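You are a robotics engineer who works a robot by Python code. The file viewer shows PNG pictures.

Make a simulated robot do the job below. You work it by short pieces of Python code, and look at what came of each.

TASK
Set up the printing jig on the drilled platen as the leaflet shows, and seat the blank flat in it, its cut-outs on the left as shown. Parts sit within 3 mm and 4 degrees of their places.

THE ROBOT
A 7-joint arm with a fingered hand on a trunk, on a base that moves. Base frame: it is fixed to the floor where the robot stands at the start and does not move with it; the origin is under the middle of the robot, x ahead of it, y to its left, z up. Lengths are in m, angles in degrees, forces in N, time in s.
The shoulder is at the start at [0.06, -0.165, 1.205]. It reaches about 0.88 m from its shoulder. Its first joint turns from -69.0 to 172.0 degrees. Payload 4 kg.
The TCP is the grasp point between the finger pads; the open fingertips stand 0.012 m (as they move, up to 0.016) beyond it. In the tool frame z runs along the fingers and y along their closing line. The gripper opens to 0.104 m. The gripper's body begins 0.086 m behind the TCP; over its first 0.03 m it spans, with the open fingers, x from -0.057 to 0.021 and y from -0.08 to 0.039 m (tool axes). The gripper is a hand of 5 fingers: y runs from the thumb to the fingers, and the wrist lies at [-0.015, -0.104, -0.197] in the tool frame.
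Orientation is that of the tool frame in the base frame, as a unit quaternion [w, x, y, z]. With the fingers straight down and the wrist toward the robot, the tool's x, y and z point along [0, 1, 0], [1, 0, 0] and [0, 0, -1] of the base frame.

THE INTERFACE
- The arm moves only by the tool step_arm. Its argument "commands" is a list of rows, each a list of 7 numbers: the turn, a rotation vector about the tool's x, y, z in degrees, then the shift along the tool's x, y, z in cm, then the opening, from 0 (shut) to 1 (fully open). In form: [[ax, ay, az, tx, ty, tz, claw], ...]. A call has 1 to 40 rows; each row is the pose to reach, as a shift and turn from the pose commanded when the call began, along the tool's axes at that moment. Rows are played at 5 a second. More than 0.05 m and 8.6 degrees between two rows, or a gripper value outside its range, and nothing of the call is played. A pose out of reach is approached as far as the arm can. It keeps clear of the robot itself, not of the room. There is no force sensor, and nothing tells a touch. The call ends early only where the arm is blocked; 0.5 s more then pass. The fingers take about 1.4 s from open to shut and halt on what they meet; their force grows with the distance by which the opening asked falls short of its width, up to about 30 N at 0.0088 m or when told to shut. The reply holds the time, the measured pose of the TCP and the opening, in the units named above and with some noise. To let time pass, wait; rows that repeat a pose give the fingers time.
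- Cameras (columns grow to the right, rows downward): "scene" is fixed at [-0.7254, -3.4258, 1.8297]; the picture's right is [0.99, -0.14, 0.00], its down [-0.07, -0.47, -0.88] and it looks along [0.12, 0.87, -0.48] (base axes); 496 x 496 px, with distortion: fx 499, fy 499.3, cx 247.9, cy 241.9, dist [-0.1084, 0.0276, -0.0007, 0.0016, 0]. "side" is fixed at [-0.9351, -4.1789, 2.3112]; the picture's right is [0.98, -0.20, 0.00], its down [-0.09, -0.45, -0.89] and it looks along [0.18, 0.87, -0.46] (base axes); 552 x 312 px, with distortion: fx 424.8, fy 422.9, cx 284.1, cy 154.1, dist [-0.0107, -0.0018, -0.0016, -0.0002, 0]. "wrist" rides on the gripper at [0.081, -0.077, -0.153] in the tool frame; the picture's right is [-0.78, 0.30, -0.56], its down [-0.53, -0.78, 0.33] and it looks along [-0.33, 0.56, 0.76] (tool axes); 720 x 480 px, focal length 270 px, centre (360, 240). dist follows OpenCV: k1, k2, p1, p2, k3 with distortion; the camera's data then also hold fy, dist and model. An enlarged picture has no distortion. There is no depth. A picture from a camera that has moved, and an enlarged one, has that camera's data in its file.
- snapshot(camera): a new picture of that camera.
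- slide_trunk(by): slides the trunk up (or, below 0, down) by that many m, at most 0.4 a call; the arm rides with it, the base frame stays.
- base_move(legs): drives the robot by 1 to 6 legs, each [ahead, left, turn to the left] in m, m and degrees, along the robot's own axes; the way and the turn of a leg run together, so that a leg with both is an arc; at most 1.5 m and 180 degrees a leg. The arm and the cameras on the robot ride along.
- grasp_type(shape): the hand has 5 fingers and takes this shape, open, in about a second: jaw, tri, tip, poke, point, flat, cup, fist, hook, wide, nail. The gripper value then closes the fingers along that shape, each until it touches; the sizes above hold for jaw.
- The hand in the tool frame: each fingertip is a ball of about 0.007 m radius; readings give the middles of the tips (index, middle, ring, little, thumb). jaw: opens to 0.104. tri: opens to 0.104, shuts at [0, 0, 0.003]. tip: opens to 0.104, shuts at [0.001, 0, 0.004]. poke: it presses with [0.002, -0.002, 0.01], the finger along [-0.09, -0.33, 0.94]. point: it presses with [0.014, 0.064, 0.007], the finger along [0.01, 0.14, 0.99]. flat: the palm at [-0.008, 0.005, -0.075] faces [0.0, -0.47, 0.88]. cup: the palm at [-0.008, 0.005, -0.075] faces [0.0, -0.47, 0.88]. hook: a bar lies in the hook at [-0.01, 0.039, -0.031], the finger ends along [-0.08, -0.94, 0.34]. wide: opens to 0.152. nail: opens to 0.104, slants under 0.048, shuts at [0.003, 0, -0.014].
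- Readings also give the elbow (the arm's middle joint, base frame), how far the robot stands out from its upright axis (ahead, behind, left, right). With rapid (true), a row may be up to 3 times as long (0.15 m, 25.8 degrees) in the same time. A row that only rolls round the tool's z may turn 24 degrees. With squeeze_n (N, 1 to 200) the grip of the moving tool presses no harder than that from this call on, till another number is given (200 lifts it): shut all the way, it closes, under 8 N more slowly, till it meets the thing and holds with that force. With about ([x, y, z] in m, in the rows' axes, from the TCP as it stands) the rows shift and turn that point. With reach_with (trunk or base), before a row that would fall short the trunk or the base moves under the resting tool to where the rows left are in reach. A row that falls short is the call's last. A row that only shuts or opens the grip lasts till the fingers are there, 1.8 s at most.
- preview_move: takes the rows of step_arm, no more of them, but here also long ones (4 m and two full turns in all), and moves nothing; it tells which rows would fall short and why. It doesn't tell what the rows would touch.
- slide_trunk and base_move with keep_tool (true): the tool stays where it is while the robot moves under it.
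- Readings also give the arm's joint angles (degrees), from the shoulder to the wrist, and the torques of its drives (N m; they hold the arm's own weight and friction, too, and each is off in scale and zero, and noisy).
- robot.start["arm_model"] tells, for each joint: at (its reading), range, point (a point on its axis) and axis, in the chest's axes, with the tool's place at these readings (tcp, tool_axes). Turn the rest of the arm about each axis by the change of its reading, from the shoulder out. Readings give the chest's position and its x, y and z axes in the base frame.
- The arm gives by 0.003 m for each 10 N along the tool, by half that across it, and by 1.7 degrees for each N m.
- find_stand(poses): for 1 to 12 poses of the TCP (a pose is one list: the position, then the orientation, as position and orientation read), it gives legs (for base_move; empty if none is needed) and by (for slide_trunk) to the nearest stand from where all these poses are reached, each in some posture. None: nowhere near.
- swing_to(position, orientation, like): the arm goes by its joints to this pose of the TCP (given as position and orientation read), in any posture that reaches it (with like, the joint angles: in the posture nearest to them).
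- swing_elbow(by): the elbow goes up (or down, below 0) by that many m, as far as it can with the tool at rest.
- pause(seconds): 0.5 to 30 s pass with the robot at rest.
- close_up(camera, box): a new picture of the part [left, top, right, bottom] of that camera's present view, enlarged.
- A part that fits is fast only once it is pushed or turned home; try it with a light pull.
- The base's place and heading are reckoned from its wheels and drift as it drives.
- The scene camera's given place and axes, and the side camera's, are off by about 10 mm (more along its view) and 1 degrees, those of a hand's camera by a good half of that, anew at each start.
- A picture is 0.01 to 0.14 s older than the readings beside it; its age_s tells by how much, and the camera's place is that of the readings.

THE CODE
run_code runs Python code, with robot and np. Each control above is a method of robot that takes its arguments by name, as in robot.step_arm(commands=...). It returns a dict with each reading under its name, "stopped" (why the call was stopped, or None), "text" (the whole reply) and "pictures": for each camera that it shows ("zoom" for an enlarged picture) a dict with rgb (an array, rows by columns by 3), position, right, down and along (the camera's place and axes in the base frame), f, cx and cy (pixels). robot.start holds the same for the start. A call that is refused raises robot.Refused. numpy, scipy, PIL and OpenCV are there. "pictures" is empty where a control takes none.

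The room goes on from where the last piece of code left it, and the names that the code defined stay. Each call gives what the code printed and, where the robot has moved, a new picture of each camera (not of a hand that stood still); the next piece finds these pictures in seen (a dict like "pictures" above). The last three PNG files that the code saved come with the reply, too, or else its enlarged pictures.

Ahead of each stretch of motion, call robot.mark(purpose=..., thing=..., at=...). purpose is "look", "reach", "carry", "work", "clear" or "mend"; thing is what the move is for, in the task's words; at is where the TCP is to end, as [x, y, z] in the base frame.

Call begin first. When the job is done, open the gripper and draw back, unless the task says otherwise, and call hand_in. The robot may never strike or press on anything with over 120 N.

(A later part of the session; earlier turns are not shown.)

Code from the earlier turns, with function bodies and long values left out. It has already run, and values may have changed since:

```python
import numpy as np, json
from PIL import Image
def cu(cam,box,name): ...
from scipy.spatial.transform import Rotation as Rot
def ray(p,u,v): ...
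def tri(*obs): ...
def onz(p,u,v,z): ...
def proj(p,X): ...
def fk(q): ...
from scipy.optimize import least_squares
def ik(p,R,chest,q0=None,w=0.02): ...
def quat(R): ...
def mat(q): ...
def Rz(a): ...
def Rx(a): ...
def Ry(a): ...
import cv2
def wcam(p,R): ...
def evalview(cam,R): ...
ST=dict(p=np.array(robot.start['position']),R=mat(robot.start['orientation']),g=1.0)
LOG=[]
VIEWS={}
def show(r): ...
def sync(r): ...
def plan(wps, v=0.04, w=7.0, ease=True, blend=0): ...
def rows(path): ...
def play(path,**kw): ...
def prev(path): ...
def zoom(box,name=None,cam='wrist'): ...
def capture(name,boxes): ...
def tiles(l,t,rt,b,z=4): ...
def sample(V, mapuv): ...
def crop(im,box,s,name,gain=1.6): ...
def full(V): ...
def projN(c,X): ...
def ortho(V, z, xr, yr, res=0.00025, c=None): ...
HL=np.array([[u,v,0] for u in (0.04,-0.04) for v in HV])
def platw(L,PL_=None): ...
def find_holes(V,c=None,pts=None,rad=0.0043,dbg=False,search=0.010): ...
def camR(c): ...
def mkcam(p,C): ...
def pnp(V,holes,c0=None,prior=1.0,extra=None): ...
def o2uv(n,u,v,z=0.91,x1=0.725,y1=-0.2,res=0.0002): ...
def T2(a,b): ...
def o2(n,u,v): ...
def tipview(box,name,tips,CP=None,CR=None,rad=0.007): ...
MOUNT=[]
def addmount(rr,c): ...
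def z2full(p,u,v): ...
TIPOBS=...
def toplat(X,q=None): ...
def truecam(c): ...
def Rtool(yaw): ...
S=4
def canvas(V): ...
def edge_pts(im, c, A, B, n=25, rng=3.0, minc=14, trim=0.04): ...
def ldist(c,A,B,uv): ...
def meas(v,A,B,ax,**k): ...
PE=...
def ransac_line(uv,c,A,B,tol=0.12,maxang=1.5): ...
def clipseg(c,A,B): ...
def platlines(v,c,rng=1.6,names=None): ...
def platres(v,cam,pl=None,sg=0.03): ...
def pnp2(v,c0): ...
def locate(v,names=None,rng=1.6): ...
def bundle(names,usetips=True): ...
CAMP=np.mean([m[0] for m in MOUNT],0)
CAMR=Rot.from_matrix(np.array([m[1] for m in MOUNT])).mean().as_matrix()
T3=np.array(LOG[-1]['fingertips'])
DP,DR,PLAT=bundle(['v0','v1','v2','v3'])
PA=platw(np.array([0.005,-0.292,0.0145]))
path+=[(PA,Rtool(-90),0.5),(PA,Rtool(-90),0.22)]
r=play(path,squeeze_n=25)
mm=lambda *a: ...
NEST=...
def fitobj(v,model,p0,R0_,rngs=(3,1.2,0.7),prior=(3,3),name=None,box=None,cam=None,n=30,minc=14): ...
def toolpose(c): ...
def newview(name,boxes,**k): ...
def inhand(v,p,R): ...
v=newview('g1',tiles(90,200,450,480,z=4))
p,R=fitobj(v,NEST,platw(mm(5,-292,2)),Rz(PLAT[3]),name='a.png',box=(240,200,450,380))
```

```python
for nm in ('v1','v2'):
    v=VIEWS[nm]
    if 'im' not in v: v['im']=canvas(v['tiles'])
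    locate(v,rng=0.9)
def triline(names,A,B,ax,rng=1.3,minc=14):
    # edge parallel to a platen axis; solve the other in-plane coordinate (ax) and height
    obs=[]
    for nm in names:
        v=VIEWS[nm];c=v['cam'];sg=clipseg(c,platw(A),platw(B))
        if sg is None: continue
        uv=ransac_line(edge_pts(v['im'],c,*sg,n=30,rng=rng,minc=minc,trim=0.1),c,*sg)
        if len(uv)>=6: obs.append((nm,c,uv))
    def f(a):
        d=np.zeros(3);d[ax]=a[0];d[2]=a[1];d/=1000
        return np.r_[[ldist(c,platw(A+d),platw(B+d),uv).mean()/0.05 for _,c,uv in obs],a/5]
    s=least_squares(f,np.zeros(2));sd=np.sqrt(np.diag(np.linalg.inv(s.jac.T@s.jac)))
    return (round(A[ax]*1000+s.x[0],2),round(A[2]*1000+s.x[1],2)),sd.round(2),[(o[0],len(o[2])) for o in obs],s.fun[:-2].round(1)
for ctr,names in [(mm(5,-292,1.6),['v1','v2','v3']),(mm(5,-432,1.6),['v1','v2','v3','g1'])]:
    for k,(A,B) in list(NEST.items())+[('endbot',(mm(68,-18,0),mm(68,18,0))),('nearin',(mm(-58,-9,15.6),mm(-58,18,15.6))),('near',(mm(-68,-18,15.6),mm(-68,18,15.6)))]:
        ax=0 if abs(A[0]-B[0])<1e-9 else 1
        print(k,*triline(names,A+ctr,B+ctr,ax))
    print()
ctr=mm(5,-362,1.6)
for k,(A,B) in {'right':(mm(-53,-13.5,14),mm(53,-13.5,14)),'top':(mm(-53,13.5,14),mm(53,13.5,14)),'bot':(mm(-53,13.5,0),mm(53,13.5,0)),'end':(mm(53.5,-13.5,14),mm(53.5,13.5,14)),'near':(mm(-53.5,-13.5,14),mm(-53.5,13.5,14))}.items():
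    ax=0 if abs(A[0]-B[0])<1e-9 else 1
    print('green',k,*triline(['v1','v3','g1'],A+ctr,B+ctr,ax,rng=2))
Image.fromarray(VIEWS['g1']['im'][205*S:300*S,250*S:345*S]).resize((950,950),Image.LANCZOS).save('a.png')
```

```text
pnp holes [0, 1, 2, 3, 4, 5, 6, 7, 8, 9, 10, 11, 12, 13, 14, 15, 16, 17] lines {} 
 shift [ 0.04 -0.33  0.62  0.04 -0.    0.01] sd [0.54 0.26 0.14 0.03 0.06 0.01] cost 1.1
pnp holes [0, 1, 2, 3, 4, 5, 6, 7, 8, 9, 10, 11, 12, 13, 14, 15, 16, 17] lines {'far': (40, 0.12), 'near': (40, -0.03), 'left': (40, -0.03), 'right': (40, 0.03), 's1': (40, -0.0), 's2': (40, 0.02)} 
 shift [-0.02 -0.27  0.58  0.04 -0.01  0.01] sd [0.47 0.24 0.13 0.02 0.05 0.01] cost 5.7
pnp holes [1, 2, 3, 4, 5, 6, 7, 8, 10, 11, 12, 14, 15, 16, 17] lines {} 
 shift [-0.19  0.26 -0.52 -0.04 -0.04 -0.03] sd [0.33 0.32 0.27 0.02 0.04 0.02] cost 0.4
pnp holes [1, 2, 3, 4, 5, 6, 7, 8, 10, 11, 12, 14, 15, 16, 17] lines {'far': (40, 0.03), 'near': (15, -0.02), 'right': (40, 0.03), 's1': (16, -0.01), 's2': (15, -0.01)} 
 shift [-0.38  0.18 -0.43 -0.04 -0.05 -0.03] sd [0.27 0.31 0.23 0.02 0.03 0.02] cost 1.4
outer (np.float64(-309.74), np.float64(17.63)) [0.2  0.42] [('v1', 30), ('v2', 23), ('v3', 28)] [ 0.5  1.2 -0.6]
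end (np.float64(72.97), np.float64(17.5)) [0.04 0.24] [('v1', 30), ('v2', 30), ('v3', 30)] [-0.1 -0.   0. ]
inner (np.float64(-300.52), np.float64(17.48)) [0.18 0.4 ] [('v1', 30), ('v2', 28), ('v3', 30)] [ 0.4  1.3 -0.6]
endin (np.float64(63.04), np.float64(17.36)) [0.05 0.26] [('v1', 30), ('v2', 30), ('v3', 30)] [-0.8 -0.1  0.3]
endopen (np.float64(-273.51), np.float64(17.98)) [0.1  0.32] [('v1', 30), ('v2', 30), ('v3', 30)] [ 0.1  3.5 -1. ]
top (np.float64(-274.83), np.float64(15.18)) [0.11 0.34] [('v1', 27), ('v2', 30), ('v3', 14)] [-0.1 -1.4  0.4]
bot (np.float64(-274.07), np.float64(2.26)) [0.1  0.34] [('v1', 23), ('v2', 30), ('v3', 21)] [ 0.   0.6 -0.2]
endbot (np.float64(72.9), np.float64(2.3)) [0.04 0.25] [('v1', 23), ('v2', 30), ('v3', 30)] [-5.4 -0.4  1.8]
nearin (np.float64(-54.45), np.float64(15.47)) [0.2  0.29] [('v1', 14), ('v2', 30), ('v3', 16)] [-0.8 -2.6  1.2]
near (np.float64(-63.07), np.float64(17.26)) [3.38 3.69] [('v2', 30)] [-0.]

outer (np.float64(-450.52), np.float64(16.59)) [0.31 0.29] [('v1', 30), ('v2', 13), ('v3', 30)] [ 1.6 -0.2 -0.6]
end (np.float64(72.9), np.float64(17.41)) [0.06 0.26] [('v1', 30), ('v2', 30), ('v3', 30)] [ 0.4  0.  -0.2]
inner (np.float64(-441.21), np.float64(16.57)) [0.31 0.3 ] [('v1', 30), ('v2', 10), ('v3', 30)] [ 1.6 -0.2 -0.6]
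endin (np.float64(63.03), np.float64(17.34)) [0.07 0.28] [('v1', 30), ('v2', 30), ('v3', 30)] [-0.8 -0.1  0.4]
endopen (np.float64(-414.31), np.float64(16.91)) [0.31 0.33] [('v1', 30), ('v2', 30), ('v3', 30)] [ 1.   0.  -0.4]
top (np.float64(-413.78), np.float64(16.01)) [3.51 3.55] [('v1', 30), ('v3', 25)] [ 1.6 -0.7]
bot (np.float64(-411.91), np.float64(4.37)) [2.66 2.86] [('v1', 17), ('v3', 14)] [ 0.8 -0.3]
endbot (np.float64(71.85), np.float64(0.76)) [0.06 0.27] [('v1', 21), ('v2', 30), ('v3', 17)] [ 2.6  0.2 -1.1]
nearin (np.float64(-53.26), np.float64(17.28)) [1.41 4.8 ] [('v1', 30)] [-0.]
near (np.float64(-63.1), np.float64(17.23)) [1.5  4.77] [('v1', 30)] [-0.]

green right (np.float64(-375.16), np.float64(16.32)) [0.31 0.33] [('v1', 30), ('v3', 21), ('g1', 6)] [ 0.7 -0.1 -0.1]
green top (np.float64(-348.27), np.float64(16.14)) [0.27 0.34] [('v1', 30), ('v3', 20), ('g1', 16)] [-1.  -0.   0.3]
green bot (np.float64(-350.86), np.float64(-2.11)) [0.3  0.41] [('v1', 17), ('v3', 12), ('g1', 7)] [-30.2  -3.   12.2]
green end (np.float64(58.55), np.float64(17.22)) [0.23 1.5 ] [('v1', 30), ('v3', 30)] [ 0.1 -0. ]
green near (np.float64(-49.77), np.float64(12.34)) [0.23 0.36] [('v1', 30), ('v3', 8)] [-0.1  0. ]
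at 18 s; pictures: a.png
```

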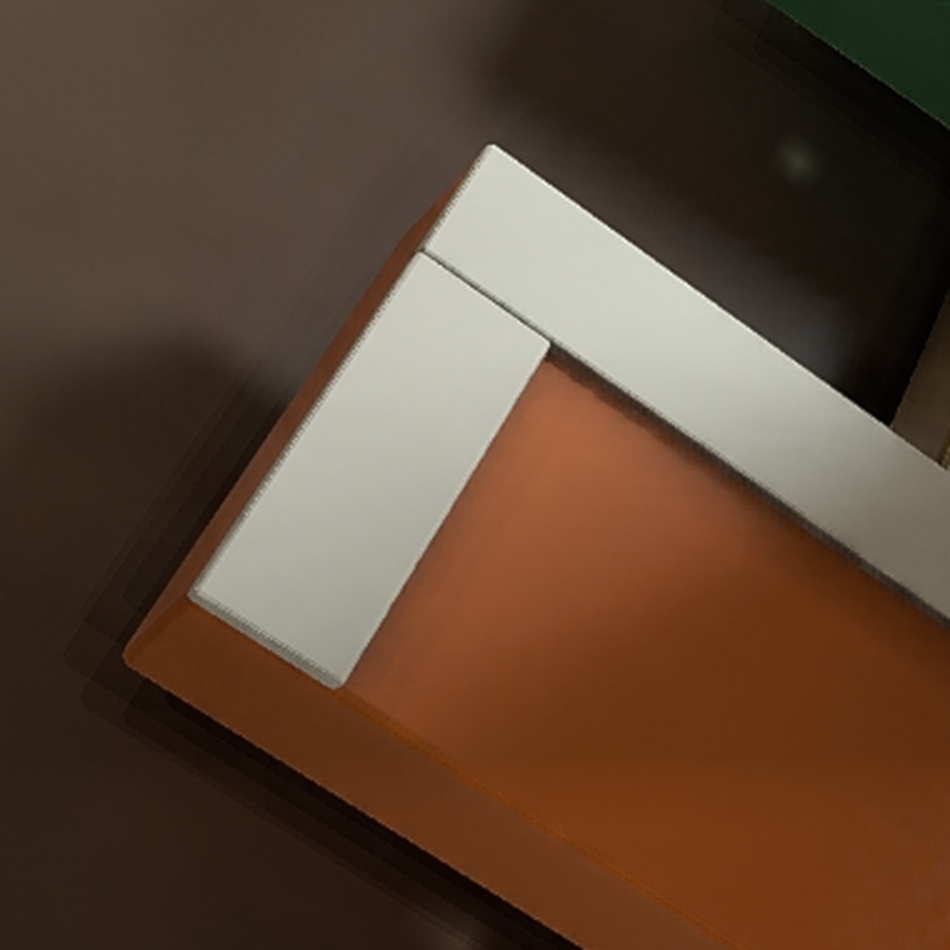

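```python
NEST={'outer':(mm(-68,-17.9,15.5),mm(68,-17.9,15.5)),'end':(mm(68,-18,15.5),mm(68,18,15.5)),'inner':(mm(-58,-8.65,15.5),mm(58,-8.65,15.5)),
 'endin':(mm(58.05,-9,15.5),mm(58.05,18,15.5)),'endopen':(mm(58,18.3,15.5),mm(68,18.3,15.5)),'bot':(mm(-68,17.9,0.25),mm(68,17.9,0.25))}
_=fitobj(VIEWS['v3'],NEST,platw(mm(5,-292,2)),Rz(PLAT[3]))
_=fitobj(VIEWS['v3'],NEST,platw(mm(5,-432,2)),Rz(PLAT[3]))
v=VIEWS['g1']
p,R=fitobj(v,NEST,platw(mm(5,-293,2)),Rz(PLAT[3]-2.5),name='a.png',box=(240,200,450,380));HA=inhand(v,p,R)
```

```text
fit {'outer': (28, 0.02), 'end': (30, -0.0), 'inner': (30, -0.03), 'endin': (30, -0.0), 'endopen': (8, 0.01), 'bot': (20, -0.0)} sd [0.11 0.11 0.28 0.19 0.29 0.11]
 in platen mm [   4.86 -292.1     1.51] euler zyx [-0.06  0.23 -0.16]
fit {'outer': (27, 0.05), 'end': (8, -0.05), 'inner': (28, -0.06), 'endin': (8, 0.03), 'endopen': (8, 0.02), 'bot': (12, -0.01)} sd [0.11 0.58 0.52 0.23 0.26 0.27]
 in platen mm [   4.84 -431.78    1.75] euler zyx [-0.28  0.26  0.69]
fit {'outer': (23, 0.02), 'end': (26, -0.05), 'inner': (23, -0.02), 'endin': (30, 0.02), 'endopen': (8, 0.0), 'bot': (14, -0.01)} sd [0.08 0.12 0.21 0.14 0.22 0.11]
 in platen mm [   5.16 -292.49    1.48] euler zyx [-3.26 -0.05 -0.36]
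 in tool mm [-0.82  0.7  13.67]
at 18 s; pictures: a.png
```

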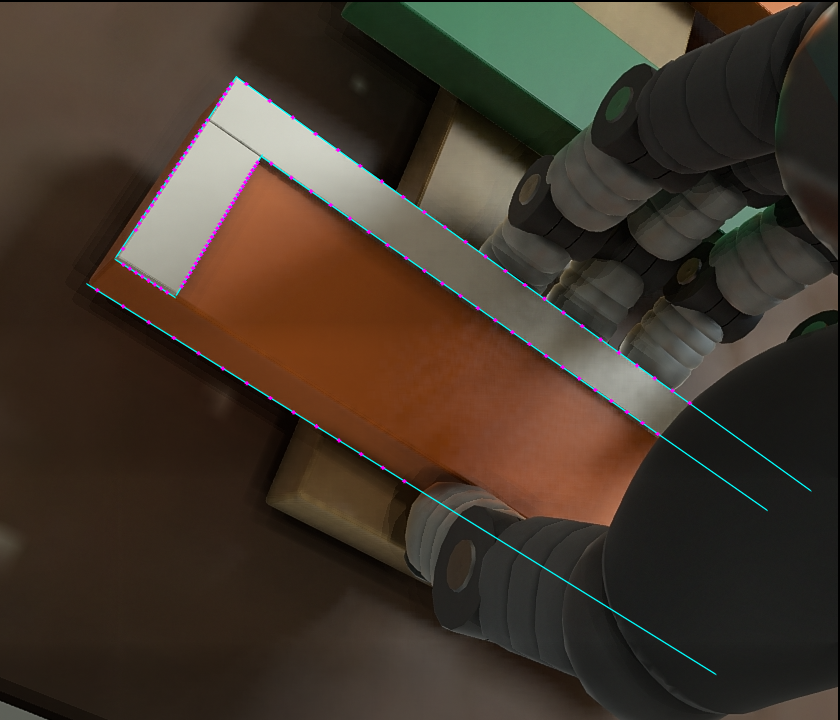

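```python
def toolfor(H,pl_mm,yaw=0):
    Ro=Rz(PLAT[3]+yaw);po=platw(np.array(pl_mm,float)/1000);Rt=Ro@H[1].T;return po-Rt@H[0],Rt
G=0.22
pt,Rt=toolfor(HA,(0,-172,18));pe,_=toolfor(HA,(0,-172,0))
robot.mark(purpose='carry',thing='first orange nest',at=[float(x) for x in pe])
path=plan([(ST['p']+[0,0,0.035],ST['R'],G,0.018),(pt+[0,-0.01,0.018],Rt,G,0.03),(pt,Rt,G,0.012)],blend=1)
print([ (toplat(a[0])*1000).round() for a in path])
r=play(path);print(r['fingertips']);addmount(r,robot.snapshot(camera='wrist')['pictures']['wrist'])
```

```text
[array([   5., -292.,   22.]), array([   5., -292.,   33.]), array([   5., -286.,   45.]), array([   4., -266.,   49.]), array([   3., -240.,   50.]), array([   2., -213.,   50.]), array([   1., -191.,   48.]), array([   1., -178.,   42.]), array([   1., -174.,   36.]), array([   1., -171.,   32.])]
{'stopped': None, 'clock': 20.2, 'position': [0.6399, -0.1433, 0.9148], 'orientation': [-0.003, 0.999, 0.047, 0.001], 'gripper_width': 0.028, 'joint angles': [80.9, 45.1, -119.8, 117.0, -118.2, 98.4, -4.9], 'joint torques': [12.4, 1.21, 5.15, 2.22, -0.16, 0.78, -0.01], 'elbow': [0.5916, -0.3171, 1.2731], 'robot x, y, heading': [0.2204, 0.0182, 9.5], 'chest position': [0.2252, 0.0164, 1.3226]}
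err mm [ 1.   0.6 -0. ] deg [ 0.31 -0.   -0.03]
[[0.0049, 0.0229, 0.0038], [-0.0113, 0.024, 0.0039], [-0.0274, 0.0221, 0.0005], [-0.0432, 0.0196, -0.012], [0.0004, -0.023, 0.0029]]
at 20 s; pictures: scene, wrist, side
```

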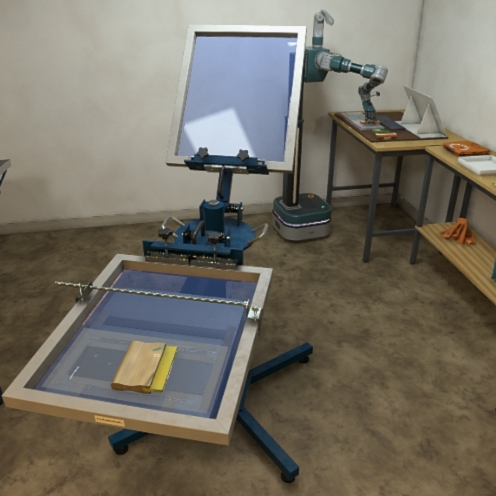

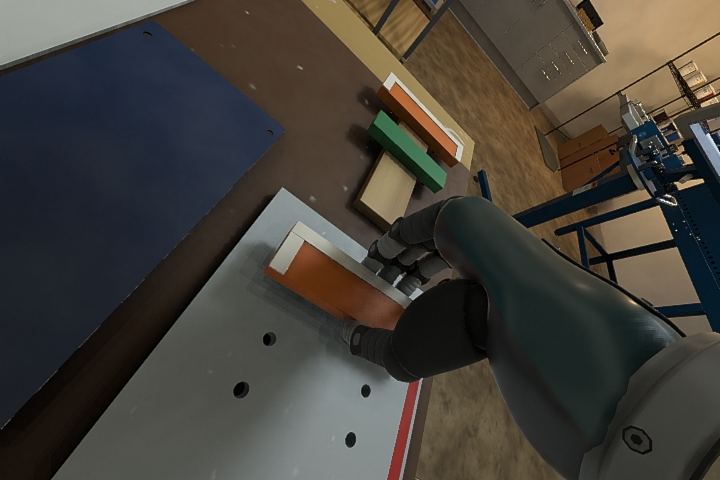

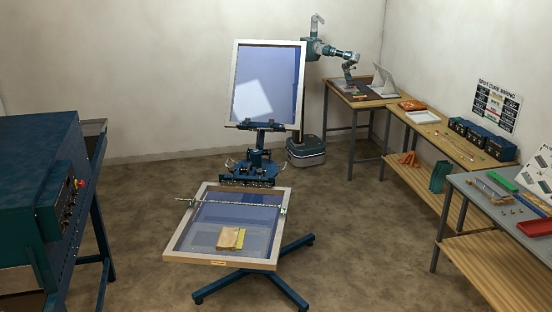

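```python
v=newview('h1',tiles(130,180,440,470,z=4))
tp,tR=v['tool']
p,R=fitobj(v,NEST,tp+tR@HA[0],tR@HA[1],name='a.png',box=(200,180,450,420));HA=inhand(v,p,R)
q,_=zoom([355,60,475,200],None);Image.fromarray(np.clip(q['rgb']*1.6,0,255).astype(np.uint8)).save('b.png')
q,_=zoom([335,85,417,167],None,'scene');Image.fromarray(q['rgb'][130:400,80:400]).resize((1120,945),Image.LANCZOS).save('c.png')
```

```text
pnp holes [5, 6, 14, 15] lines {} 
 shift [ 1.48  0.59  0.38  0.03 -0.04  0.01] sd [0.18 0.28 0.18 0.09 0.06 0.01] cost 0.4
pnp holes [5, 6, 14, 15] lines {'far': (26, 0.05), 'near': (18, 0.01), 'right': (24, -0.01), 's1': (18, 0.04), 's2': (19, -0.11)} 
 shift [ 1.39  0.58  0.37  0.03 -0.06  0.  ] sd [0.08 0.13 0.09 0.04 0.03 0.01] cost 5.5
tool by camera - commanded mm [ 0.91  1.22 -0.01] deg [ 0.31 -0.   -0.06]
fit {'outer': (23, 0.01), 'end': (25, -0.1), 'inner': (23, 0.01), 'endin': (30, 0.04), 'endopen': (8, 0.0), 'bot': (14, -0.0)} sd [0.09 0.12 0.22 0.15 0.23 0.12]
 in platen mm [   0.35 -171.     17.97] euler zyx [0.22 1.18 0.08]
 in tool mm [-1.44  0.92 13.69]
at 20 s; pictures: a.png, b.png, c.png
```

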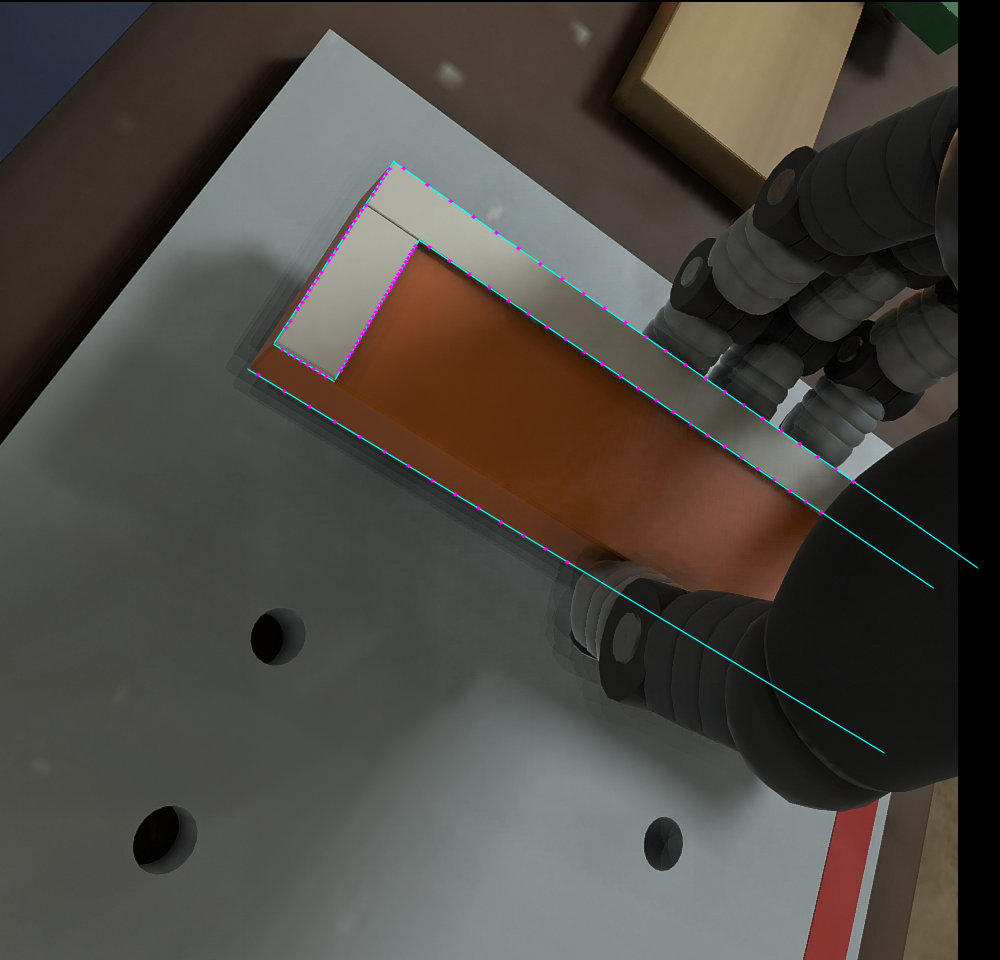

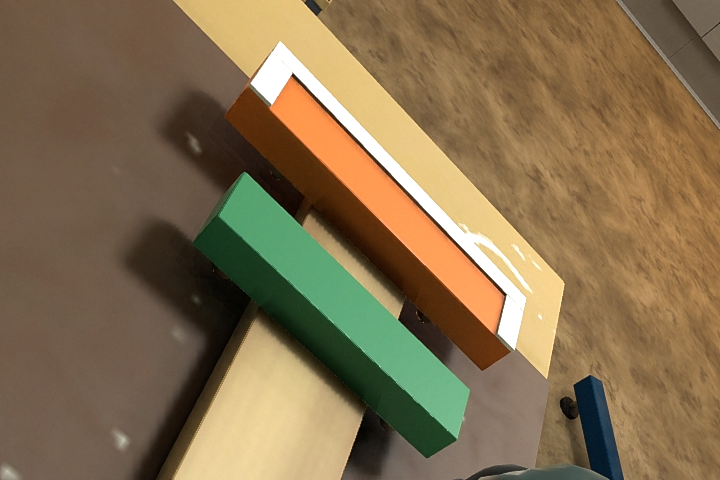

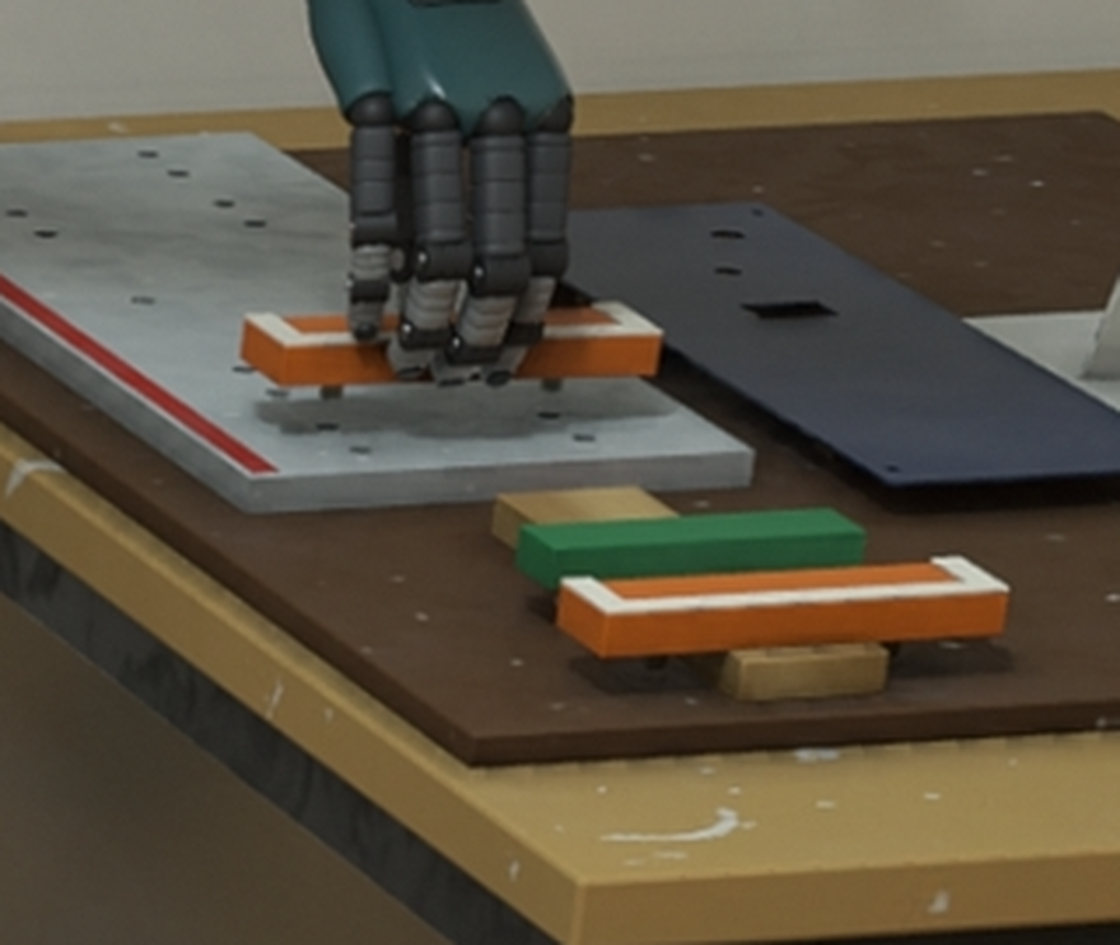

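```python
def cmdfor(v,H,pl_mm,yaw=0):
    # commanded pose that brings the held part to a place, given the offset seen in view v
    pt,Rt=toolfor(H,pl_mm,yaw);tp,tR=v['tool']
    return pt-(tp-v['p']),(tR@v['R'].T).T@Rt
pt,Rt=cmdfor(v,HA,(0,-172,10.5))
r=play(plan([(pt,Rt,G)],v=0.004,ease=False))
v=newview('h2',tiles(150,200,430,460,z=4))
tp,tR=v['tool']
p,R=fitobj(v,NEST,tp+tR@HA[0],tR@HA[1]);HA=inhand(v,p,R)
def scz(name='c.png',box=(80,130,400,400),s=3):
    q,_=zoom([335,85,417,167],None,'scene');im=q['rgb'][box[1]:box[3],box[0]:box[2]];Image.fromarray(im).resize((im.shape[1]*s,im.shape[0]*s),Image.LANCZOS).save(name)
scz()
```

```text
{'stopped': None, 'clock': 20.8, 'position': [0.6387, -0.1431, 0.9063], 'orientation': [0.0, 0.999, 0.047, 0.012], 'gripper_width': 0.028, 'joint angles': [79.8, 44.7, -120.4, 116.8, -120.2, 98.0, -3.4], 'joint torques': [12.26, 0.51, 4.82, 1.95, -0.15, 0.83, 0.07], 'elbow': [0.5911, -0.3149, 1.2669], 'robot x, y, heading': [0.2204, 0.0182, 9.5], 'chest position': [0.225, 0.0162, 1.3226]}
err mm [ 0.4  1.8 -1.1] deg [ 0.06 -0.09  0.18]
pnp holes [5, 6, 14, 15] lines {} 
 shift [ 0.43 -0.1  -0.08 -0.05 -0.01 -0.  ] sd [0.17 0.26 0.16 0.08 0.06 0.01] cost 0.1
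pnp holes [5, 6, 14, 15] lines {'far': (23, 0.04), 'near': (12, 0.01), 'right': (18, -0.01), 's1': (16, 0.03), 's2': (15, -0.12)} 
 shift [ 0.31 -0.14 -0.04 -0.03 -0.05 -0.  ] sd [0.08 0.12 0.08 0.04 0.03 0.01] cost 5.5
tool by camera - commanded mm [ 0.97  1.65 -0.25] deg [ 0.24 -0.12  0.2 ]
fit {'outer': (23, 0.02), 'end': (25, -0.08), 'inner': (23, 0.0), 'endin': (30, 0.04), 'endopen': (8, 0.0), 'bot': (14, -0.01)} sd [0.09 0.12 0.21 0.14 0.23 0.12]
 in platen mm [ 5.0000e-02 -1.7154e+02  1.0220e+01] euler zyx [ 0.39 -0.13 -0.22]
 in tool mm [-1.49  0.87 13.72]
at 21 s; pictures: scene, wrist, side, c.png
```

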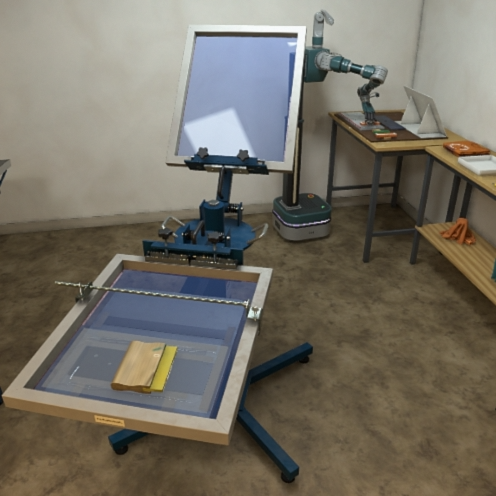

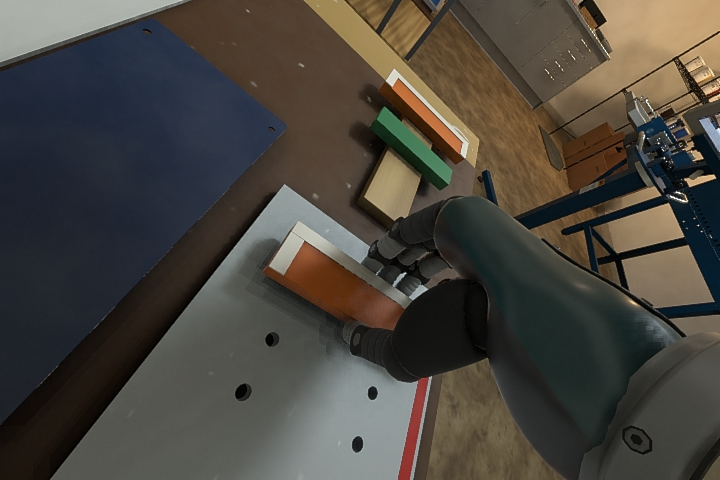

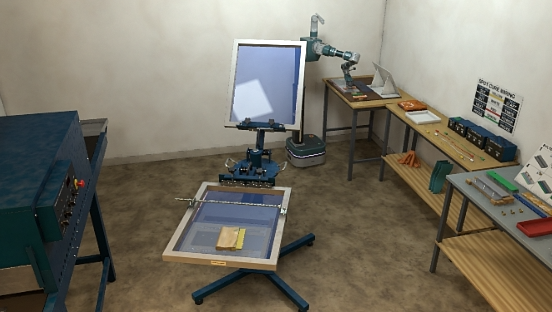

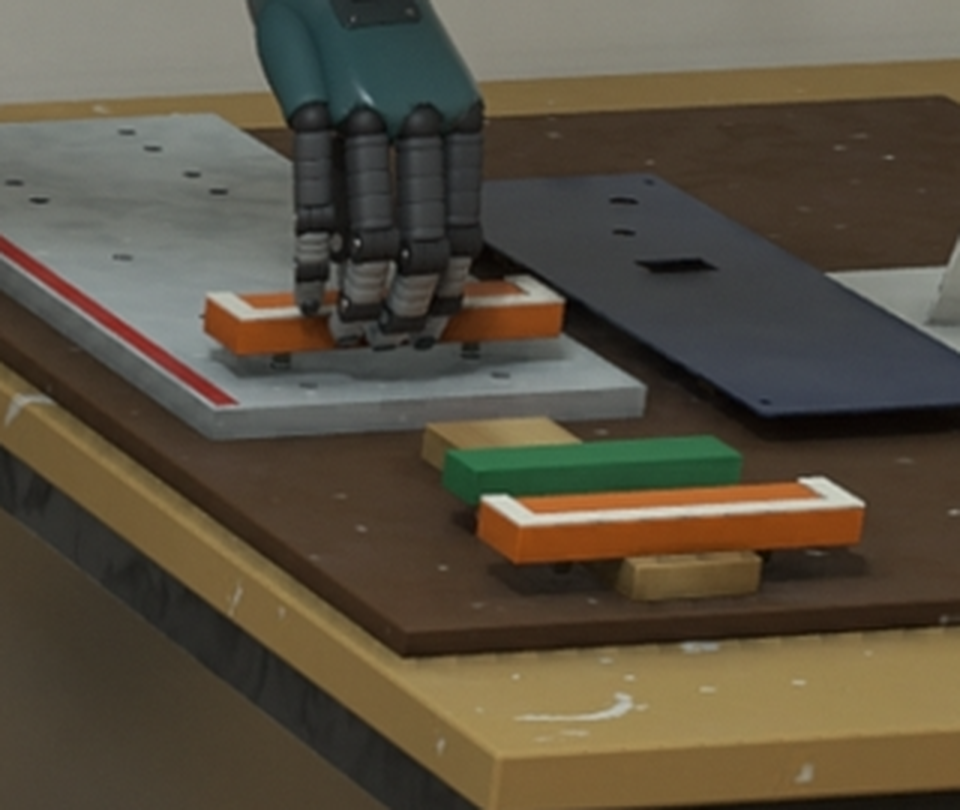

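```python
pt,Rt=cmdfor(v,HA,(0,-172,-1.5))
robot.mark(purpose='work',thing='first orange nest',at=[float(x) for x in pt])
r=play(plan([(pt,Rt,G)],v=0.003,ease=False));print(r['fingertips'])
v=newview('h3',tiles(150,200,430,460,z=4))
tp,tR=v['tool']
p,R=fitobj(v,NEST,tp+tR@HA[0],tR@HA[1]);HA2=inhand(v,p,R)
scz()
```

```text
{'stopped': None, 'clock': 22.0, 'position': [0.6389, -0.1448, 0.8957], 'orientation': [-0.003, 0.999, 0.043, 0.012], 'gripper_width': 0.0287, 'joint angles': [78.6, 44.4, -120.6, 115.3, -121.0, 96.9, -3.2], 'joint torques': [11.22, 1.97, 4.01, 1.72, 0.02, 0.61, -0.03], 'elbow': [0.59, -0.3154, 1.2605], 'robot x, y, heading': [0.2204, 0.0182, 9.5], 'chest position': [0.2242, 0.0161, 1.3218]}
err mm [0.6 0.7 0. ] deg [ 0.2  -0.21  0.12]
[[0.0049, 0.0229, 0.0038], [-0.0108, 0.0222, 0.0034], [-0.0274, 0.0221, 0.0005], [-0.0432, 0.0196, -0.012], [0.0004, -0.023, 0.0029]]
pnp holes [5, 6, 15] lines {} 
 shift [-0.42 -0.16  1.02  0.01  0.03  0.02] sd [0.16 0.48 0.16 0.16 0.06 0.01] cost 0.2
pnp holes [5, 6, 15] lines {'far': (23, 0.02), 'right': (13, -0.0), 's1': (14, -0.01)} 
 shift [-0.44 -0.01  0.96 -0.04  0.02  0.02] sd [0.08 0.13 0.09 0.04 0.03 0.01] cost 0.6
tool by camera - commanded mm [1.03 0.91 0.66] deg [ 0.11 -0.25  0.12]
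fit {'outer': (23, 0.03), 'end': (29, -0.08), 'inner': (22, -0.02), 'endin': (30, 0.04), 'endopen': (8, 0.01), 'bot': (14, -0.01)} sd [0.09 0.12 0.22 0.14 0.23 0.12]
 in platen mm [-4.0000e-02 -1.7266e+02 -5.5000e-01] euler zyx [ 0.    0.04 -0.3 ]
 in tool mm [-1.58  0.74 13.68]
at 22 s; pictures: scene, wrist, side, c.png
```

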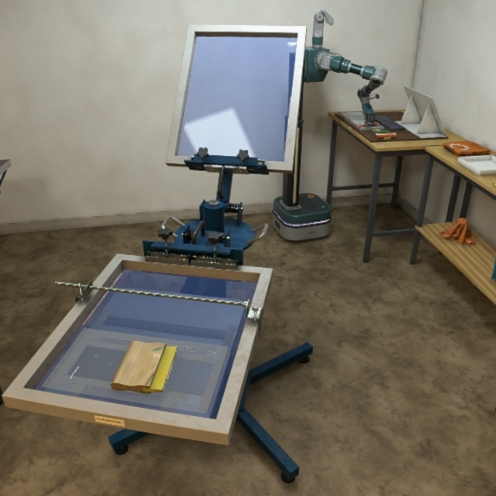

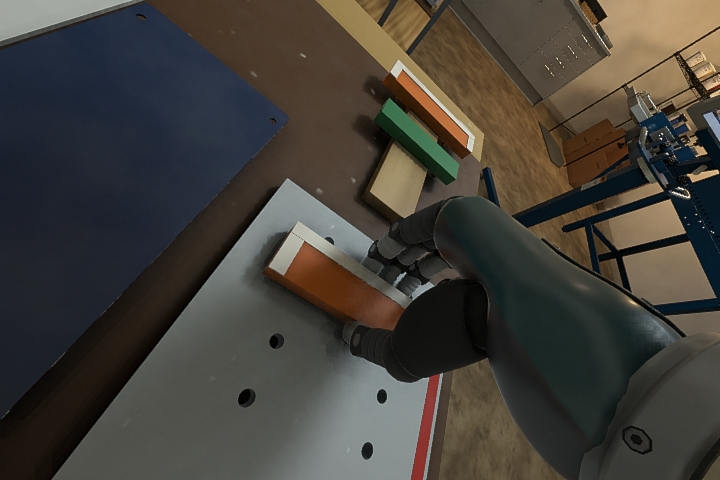

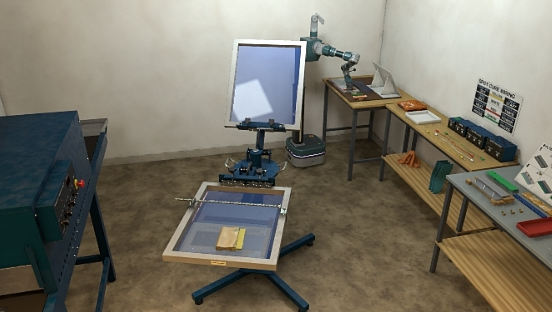

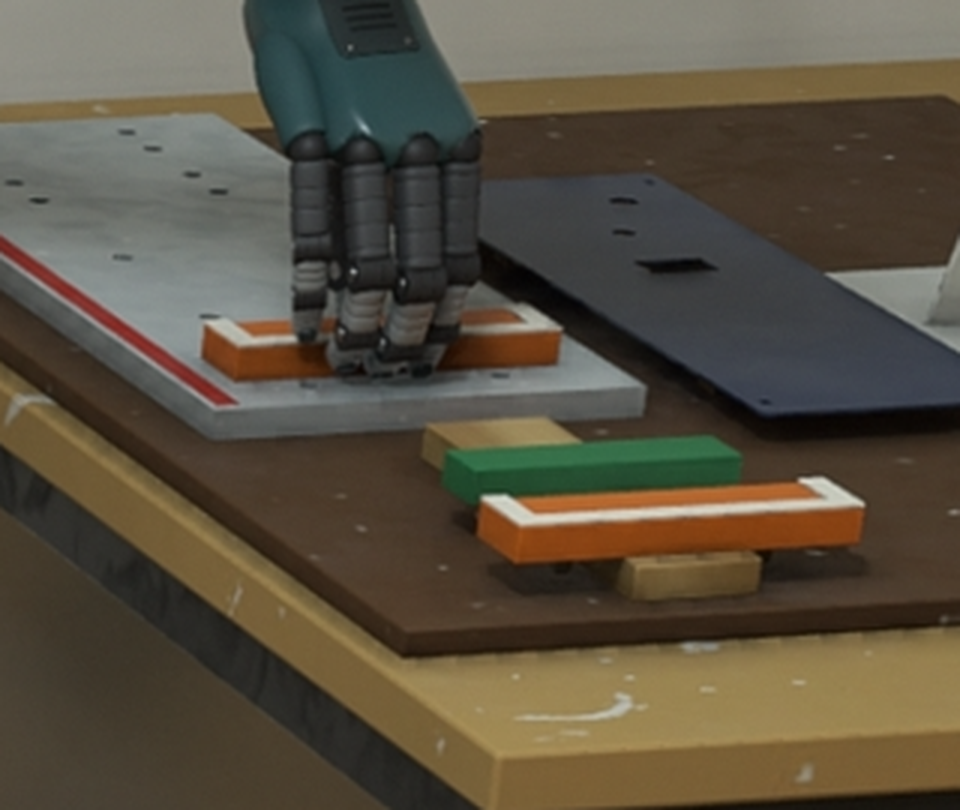

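```python
p0=ST['p'].copy();R0c=ST['R'].copy()
r=play([(p0+[0,0,-0.0015],R0c,G),(p0+[0,0,-0.003],R0c,G),(p0+[0,0,-0.003],R0c,G)])
v=newview('h4',tiles(150,200,430,460,z=4));tp,tR=v['tool']
p,R=fitobj(v,NEST,tp+tR@HA[0],tR@HA[1]);HA2=inhand(v,p,R)
r=play([(p0+[0,0,0.0],R0c,G),(p0+[0,0,0.0028],R0c,G)])
v=newview('h5',tiles(150,200,430,460,z=4));tp,tR=v['tool']
p,R=fitobj(v,NEST,tp+tR@HA[0],tR@HA[1]);HA2=inhand(v,p,R)
```

```text
{'stopped': None, 'clock': 22.7, 'position': [0.639, -0.1445, 0.8955], 'orientation': [-0.001, 0.999, 0.043, 0.013], 'gripper_width': 0.0287, 'joint angles': [78.5, 44.3, -120.6, 115.1, -121.0, 96.8, -3.3], 'joint torques': [9.4, 1.76, 3.01, 1.03, -0.02, -0.16, -0.12], 'elbow': [0.5895, -0.3133, 1.261], 'robot x, y, heading': [0.2203, 0.0182, 9.5], 'chest position': [0.2242, 0.0171, 1.3221]}
err mm [0.7 1.  2.8] deg [-0.02 -0.34  0.11]
pnp holes [5, 6, 15] lines {} 
 shift [-0.4  -0.1   1.06  0.01  0.01  0.02] sd [0.16 0.48 0.16 0.17 0.06 0.01] cost 0.2
pnp holes [5, 6, 15] lines {'far': (15, 0.03), 'right': (13, -0.0), 's1': (14, -0.02)} 
 shift [-0.38  0.08  0.94 -0.05  0.03  0.02] sd [0.08 0.13 0.1  0.05 0.03 0.01] cost 0.9
tool by camera - commanded mm [1.13 1.15 3.56] deg [ 0.06 -0.31  0.11]
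fit {'outer': (23, 0.02), 'end': (29, -0.08), 'inner': (23, -0.0), 'endin': (30, 0.04), 'endopen': (8, 0.0), 'bot': (14, -0.01)} sd [0.09 0.12 0.22 0.15 0.23 0.12]
 in platen mm [-4.0000e-02 -1.7264e+02 -5.4000e-01] euler zyx [-0.01  0.07 -0.39]
 in tool mm [-1.72  0.95 13.56]
{'stopped': None, 'clock': 23.3, 'position': [0.639, -0.1447, 0.8958], 'orientation': [-0.002, 0.999, 0.043, 0.012], 'gripper_width': 0.0286, 'joint angles': [78.6, 44.5, -120.6, 115.5, -120.9, 97.0, -3.2], 'joint torques': [12.74, 2.13, 4.61, 1.85, -0.07, 1.27, -0.01], 'elbow': [0.593, -0.3168, 1.2604], 'robot x, y, heading': [0.2204, 0.0182, 9.6], 'chest position': [0.2259, 0.0162, 1.3216]}
err mm [ 0.7  0.8 -2.7] deg [ 0.09 -0.22  0.11]
pnp holes [5, 6, 15] lines {} 
 shift [-0.42 -0.03  0.92  0.    0.02  0.02] sd [0.16 0.48 0.16 0.16 0.06 0.01] cost 0.1
pnp holes [5, 6, 15] lines {'far': (17, 0.02), 'right': (14, -0.0), 's1': (15, -0.02)} 
 shift [-0.46  0.09  0.88 -0.04  0.02  0.02] sd [0.08 0.13 0.09 0.04 0.03 0.01] cost 0.6
tool by camera - commanded mm [ 1.02  1.01 -2.02] deg [ 0.11 -0.17  0.13]
fit {'outer': (23, 0.01), 'end': (30, -0.08), 'inner': (23, 0.0), 'endin': (30, 0.04), 'endopen': (8, 0.0), 'bot': (14, -0.01)} sd [0.09 0.12 0.22 0.15 0.23 0.12]
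 in platen mm [-1.7000e-01 -1.7267e+02 -4.7000e-01] euler zyx [-0.    0.06 -0.1 ]
 in tool mm [-1.7   0.85 13.72]
at 23 s; pictures: scene, wrist, side, 133_zoom.png, 134_zoom.png, 135_zoom.png
```

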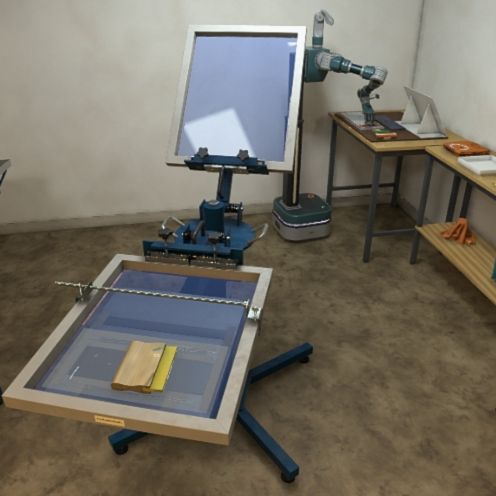

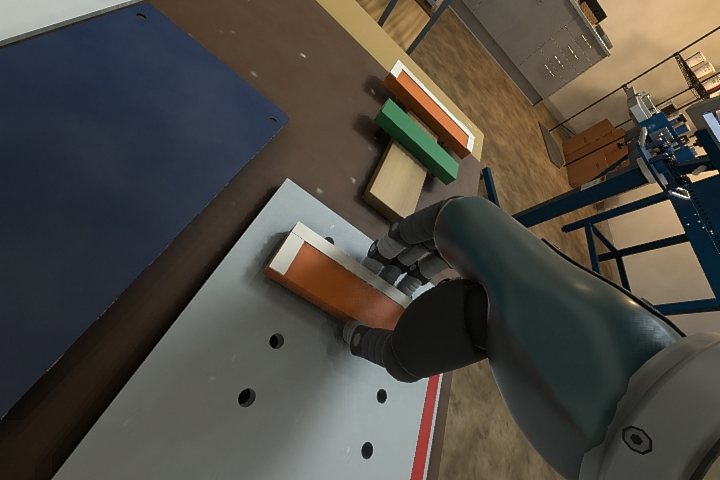

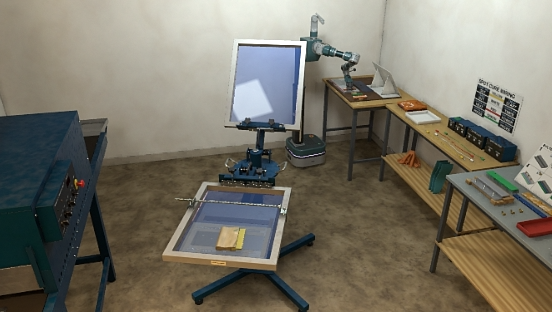

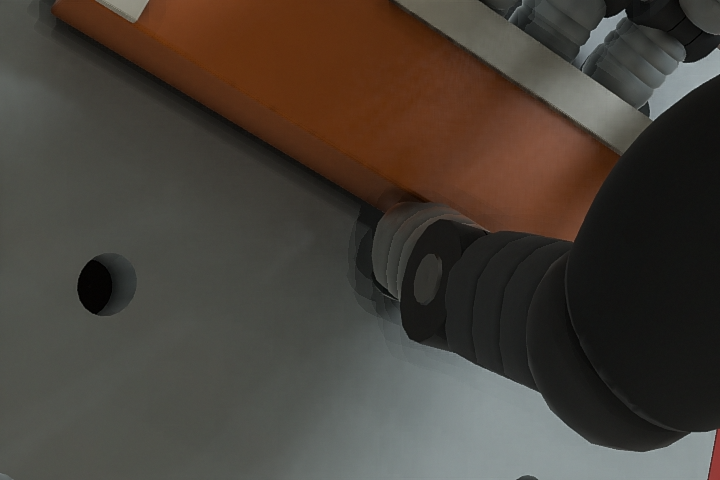

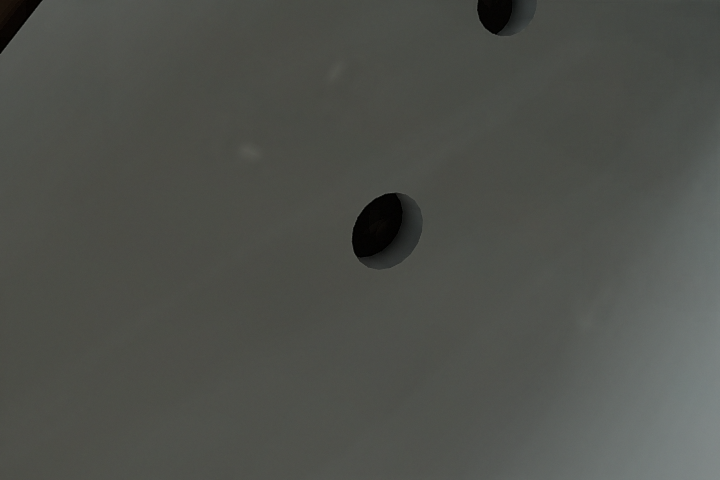

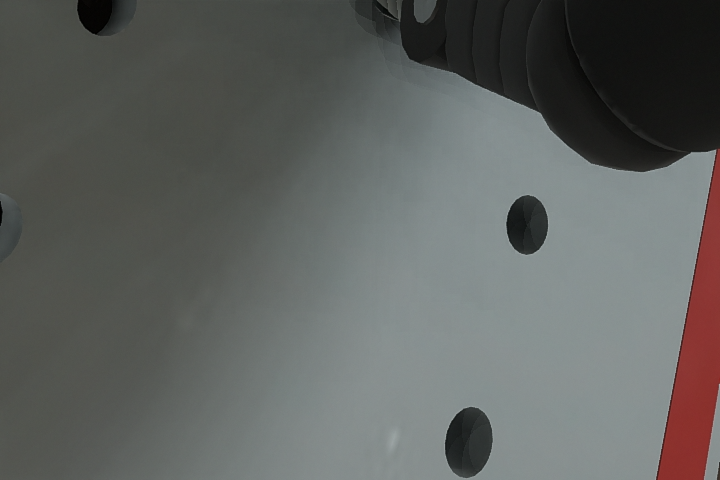

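```python
def rows(path):
    out=[];last=np.zeros(3)
    for p,R,g in path:
        a=np.degrees(Rot.from_matrix(ST['R'].T@R).as_rotvec());n=np.linalg.norm(a)
        if n>90:
            b=a*(1-360/n)
            if np.linalg.norm(b-last)<np.linalg.norm(a-last): a=b
        last=a;t=ST['R'].T@(p-ST['p'])*100
        out.append([float(x) for x in np.r_[a,t,np.clip(g,0,1)]])
    return out
PB=platw(mm(5,-432,14.8))
pl_,Rl_=toolfor(HA,(0,172,0),180)
test=[(ST['p']+[0,0,0.05],ST['R'],0.5),(PB+[0,0,0.05],Rtool(-90),0.5),(PB,Rtool(-90),0.5),(PB+[0,0,0.06],Rtool(-90),0.5),
 (platw(mm(0,-250,90)),Rtool(-45),0.5),(platw(mm(0,-100,90)),Rtool(0),0.5),(platw(mm(0,40,90)),Rtool(45),0.5),(pl_+[0,0,0.04],Rl_,0.5),(pl_,Rl_,0.5)]
prev(test)
ch=np.array([0.225,0.0165,1.322]);B=Rz(9.6);q=np.array(LOG[-1]['joint angles'])
for p_,R_,g_ in test:
    q,e=ik(B.T@(p_-ch),B.T@R_,np.zeros(3),q,w=0.3);print(q.round(),round(e,1),(B@fk(q)[2][3]+ch).round(2))
```

```text
every row is in reach
fingertips at the last pose, as now bent (base frame): [[0.618, 0.221, 0.892], [0.634, 0.221, 0.891], [0.651, 0.223, 0.895], [0.666, 0.221, 0.907], [0.627, 0.175, 0.893]]
[  84.   47. -118.  121. -116.  102.   -5.] 0.0 [ 0.59 -0.33  1.29]
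[  87.   85. -120.  112. -132.   85.  -43.] 0.1 [ 0.41 -0.46  1.31]
[  81.   80. -123.  106. -134.   79.  -38.] 0.0 [ 0.44 -0.45  1.3 ]
[  87.   86. -118.  113. -132.   87.  -45.] 0.0 [ 0.4  -0.46  1.31]
[  86.   75. -121.  135. -149.   87.  -54.] 0.0 [ 0.46 -0.44  1.3 ]
[  87.   59. -124.  138. -159.   74.  -74.] 0.0 [ 0.54 -0.38  1.3 ]
[  94.   40. -127.  128. -153.   47.  -99.] 0.1 [ 0.61 -0.3   1.33]
[ 104.    5. -144.  100. -159.   -3. -102.] 0.1 [ 0.64 -0.1   1.39]
[  98.    5. -144.   95. -161.   -2. -104.] 0.0 [ 0.65 -0.09  1.35]
at 23 s; pictures: scene, wrist, side
```

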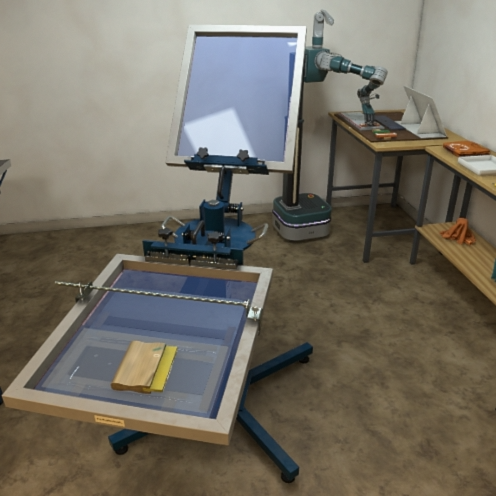

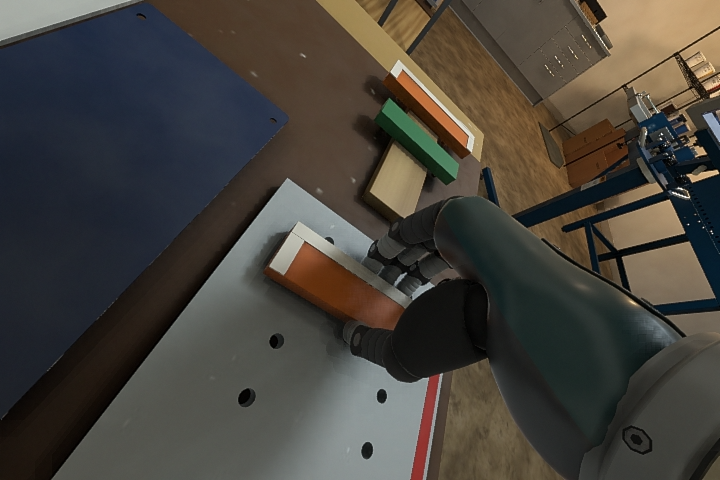

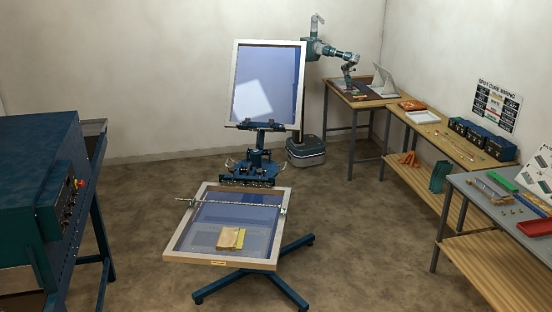

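```python
robot.mark(purpose='clear',thing='first orange nest',at=[float(x) for x in ST['p']+[0,0,0.04]])
r=play([(ST['p'],ST['R'],0.5)])
OFF=np.array([0.001,0.0008,0.0])
PB=platw(mm(5,-432,14.8))-OFF
robot.mark(purpose='reach',thing='second orange nest',at=[float(x) for x in PB])
path=plan([(ST['p']+[0,0,0.045],ST['R'],0.5,0.022),(PB+[0,0.0,0.05],Rtool(-90),0.5,0.04),(PB,Rtool(-90),0.5,0.015)],blend=1)
print([ (toplat(a[0])*1000).round() for a in path])
path+=[(PB,Rtool(-90),0.5),(PB,Rtool(-90),0.22)]
r=play(path);print(r['fingertips'])
```

```text
{'stopped': None, 'clock': 24.7, 'position': [0.6387, -0.1449, 0.8978], 'orientation': [-0.001, 0.999, 0.043, 0.012], 'gripper_width': 0.0515, 'joint angles': [78.7, 44.5, -120.5, 115.7, -120.9, 97.2, -3.1], 'joint torques': [11.51, 0.58, 4.52, 1.84, -0.06, 0.71, 0.0], 'elbow': [0.5923, -0.3124, 1.2627], 'robot x, y, heading': [0.2204, 0.0182, 9.5], 'chest position': [0.2256, 0.0159, 1.3219]}
err mm [ 0.4  0.6 -0.7] deg [-0.03 -0.22  0.11]
[array([   0., -173.,   25.]), array([   0., -173.,   40.]), array([   0., -182.,   55.]), array([   1., -212.,   61.]), array([   1., -251.,   62.]), array([   2., -290.,   62.]), array([   2., -329.,   63.]), array([   3., -367.,   64.]), array([   4., -403.,   63.]), array([   4., -426.,   57.]), array([   4., -433.,   45.]), array([   4., -433.,   32.]), array([   4., -433.,   21.]), array([   4., -433.,   15.])]
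{'stopped': None, 'clock': 28.8, 'position': [0.6526, -0.408, 0.8978], 'orientation': [0.0, 1.0, 0.016, -0.001], 'gripper_width': 0.0327, 'joint angles': [84.3, 80.0, -126.0, 106.5, -133.5, 78.5, -37.1], 'joint torques': [6.22, -0.61, 4.89, 2.69, 0.12, -0.09, 0.02], 'elbow': [0.4371, -0.4485, 1.3013], 'robot x, y, heading': [0.2204, 0.0181, 9.5], 'chest position': [0.2239, 0.012, 1.322]}
err mm [ 1.3 -2.8 -0.2] deg [-0.    0.11 -0.19]
[[0.0061, 0.0237, 0.004], [-0.0115, 0.0265, 0.004], [-0.0273, 0.023, -0.0002], [-0.0435, 0.0209, -0.0122], [0.0008, -0.0222, 0.0017]]
at 29 s; pictures: scene, wrist, side
```

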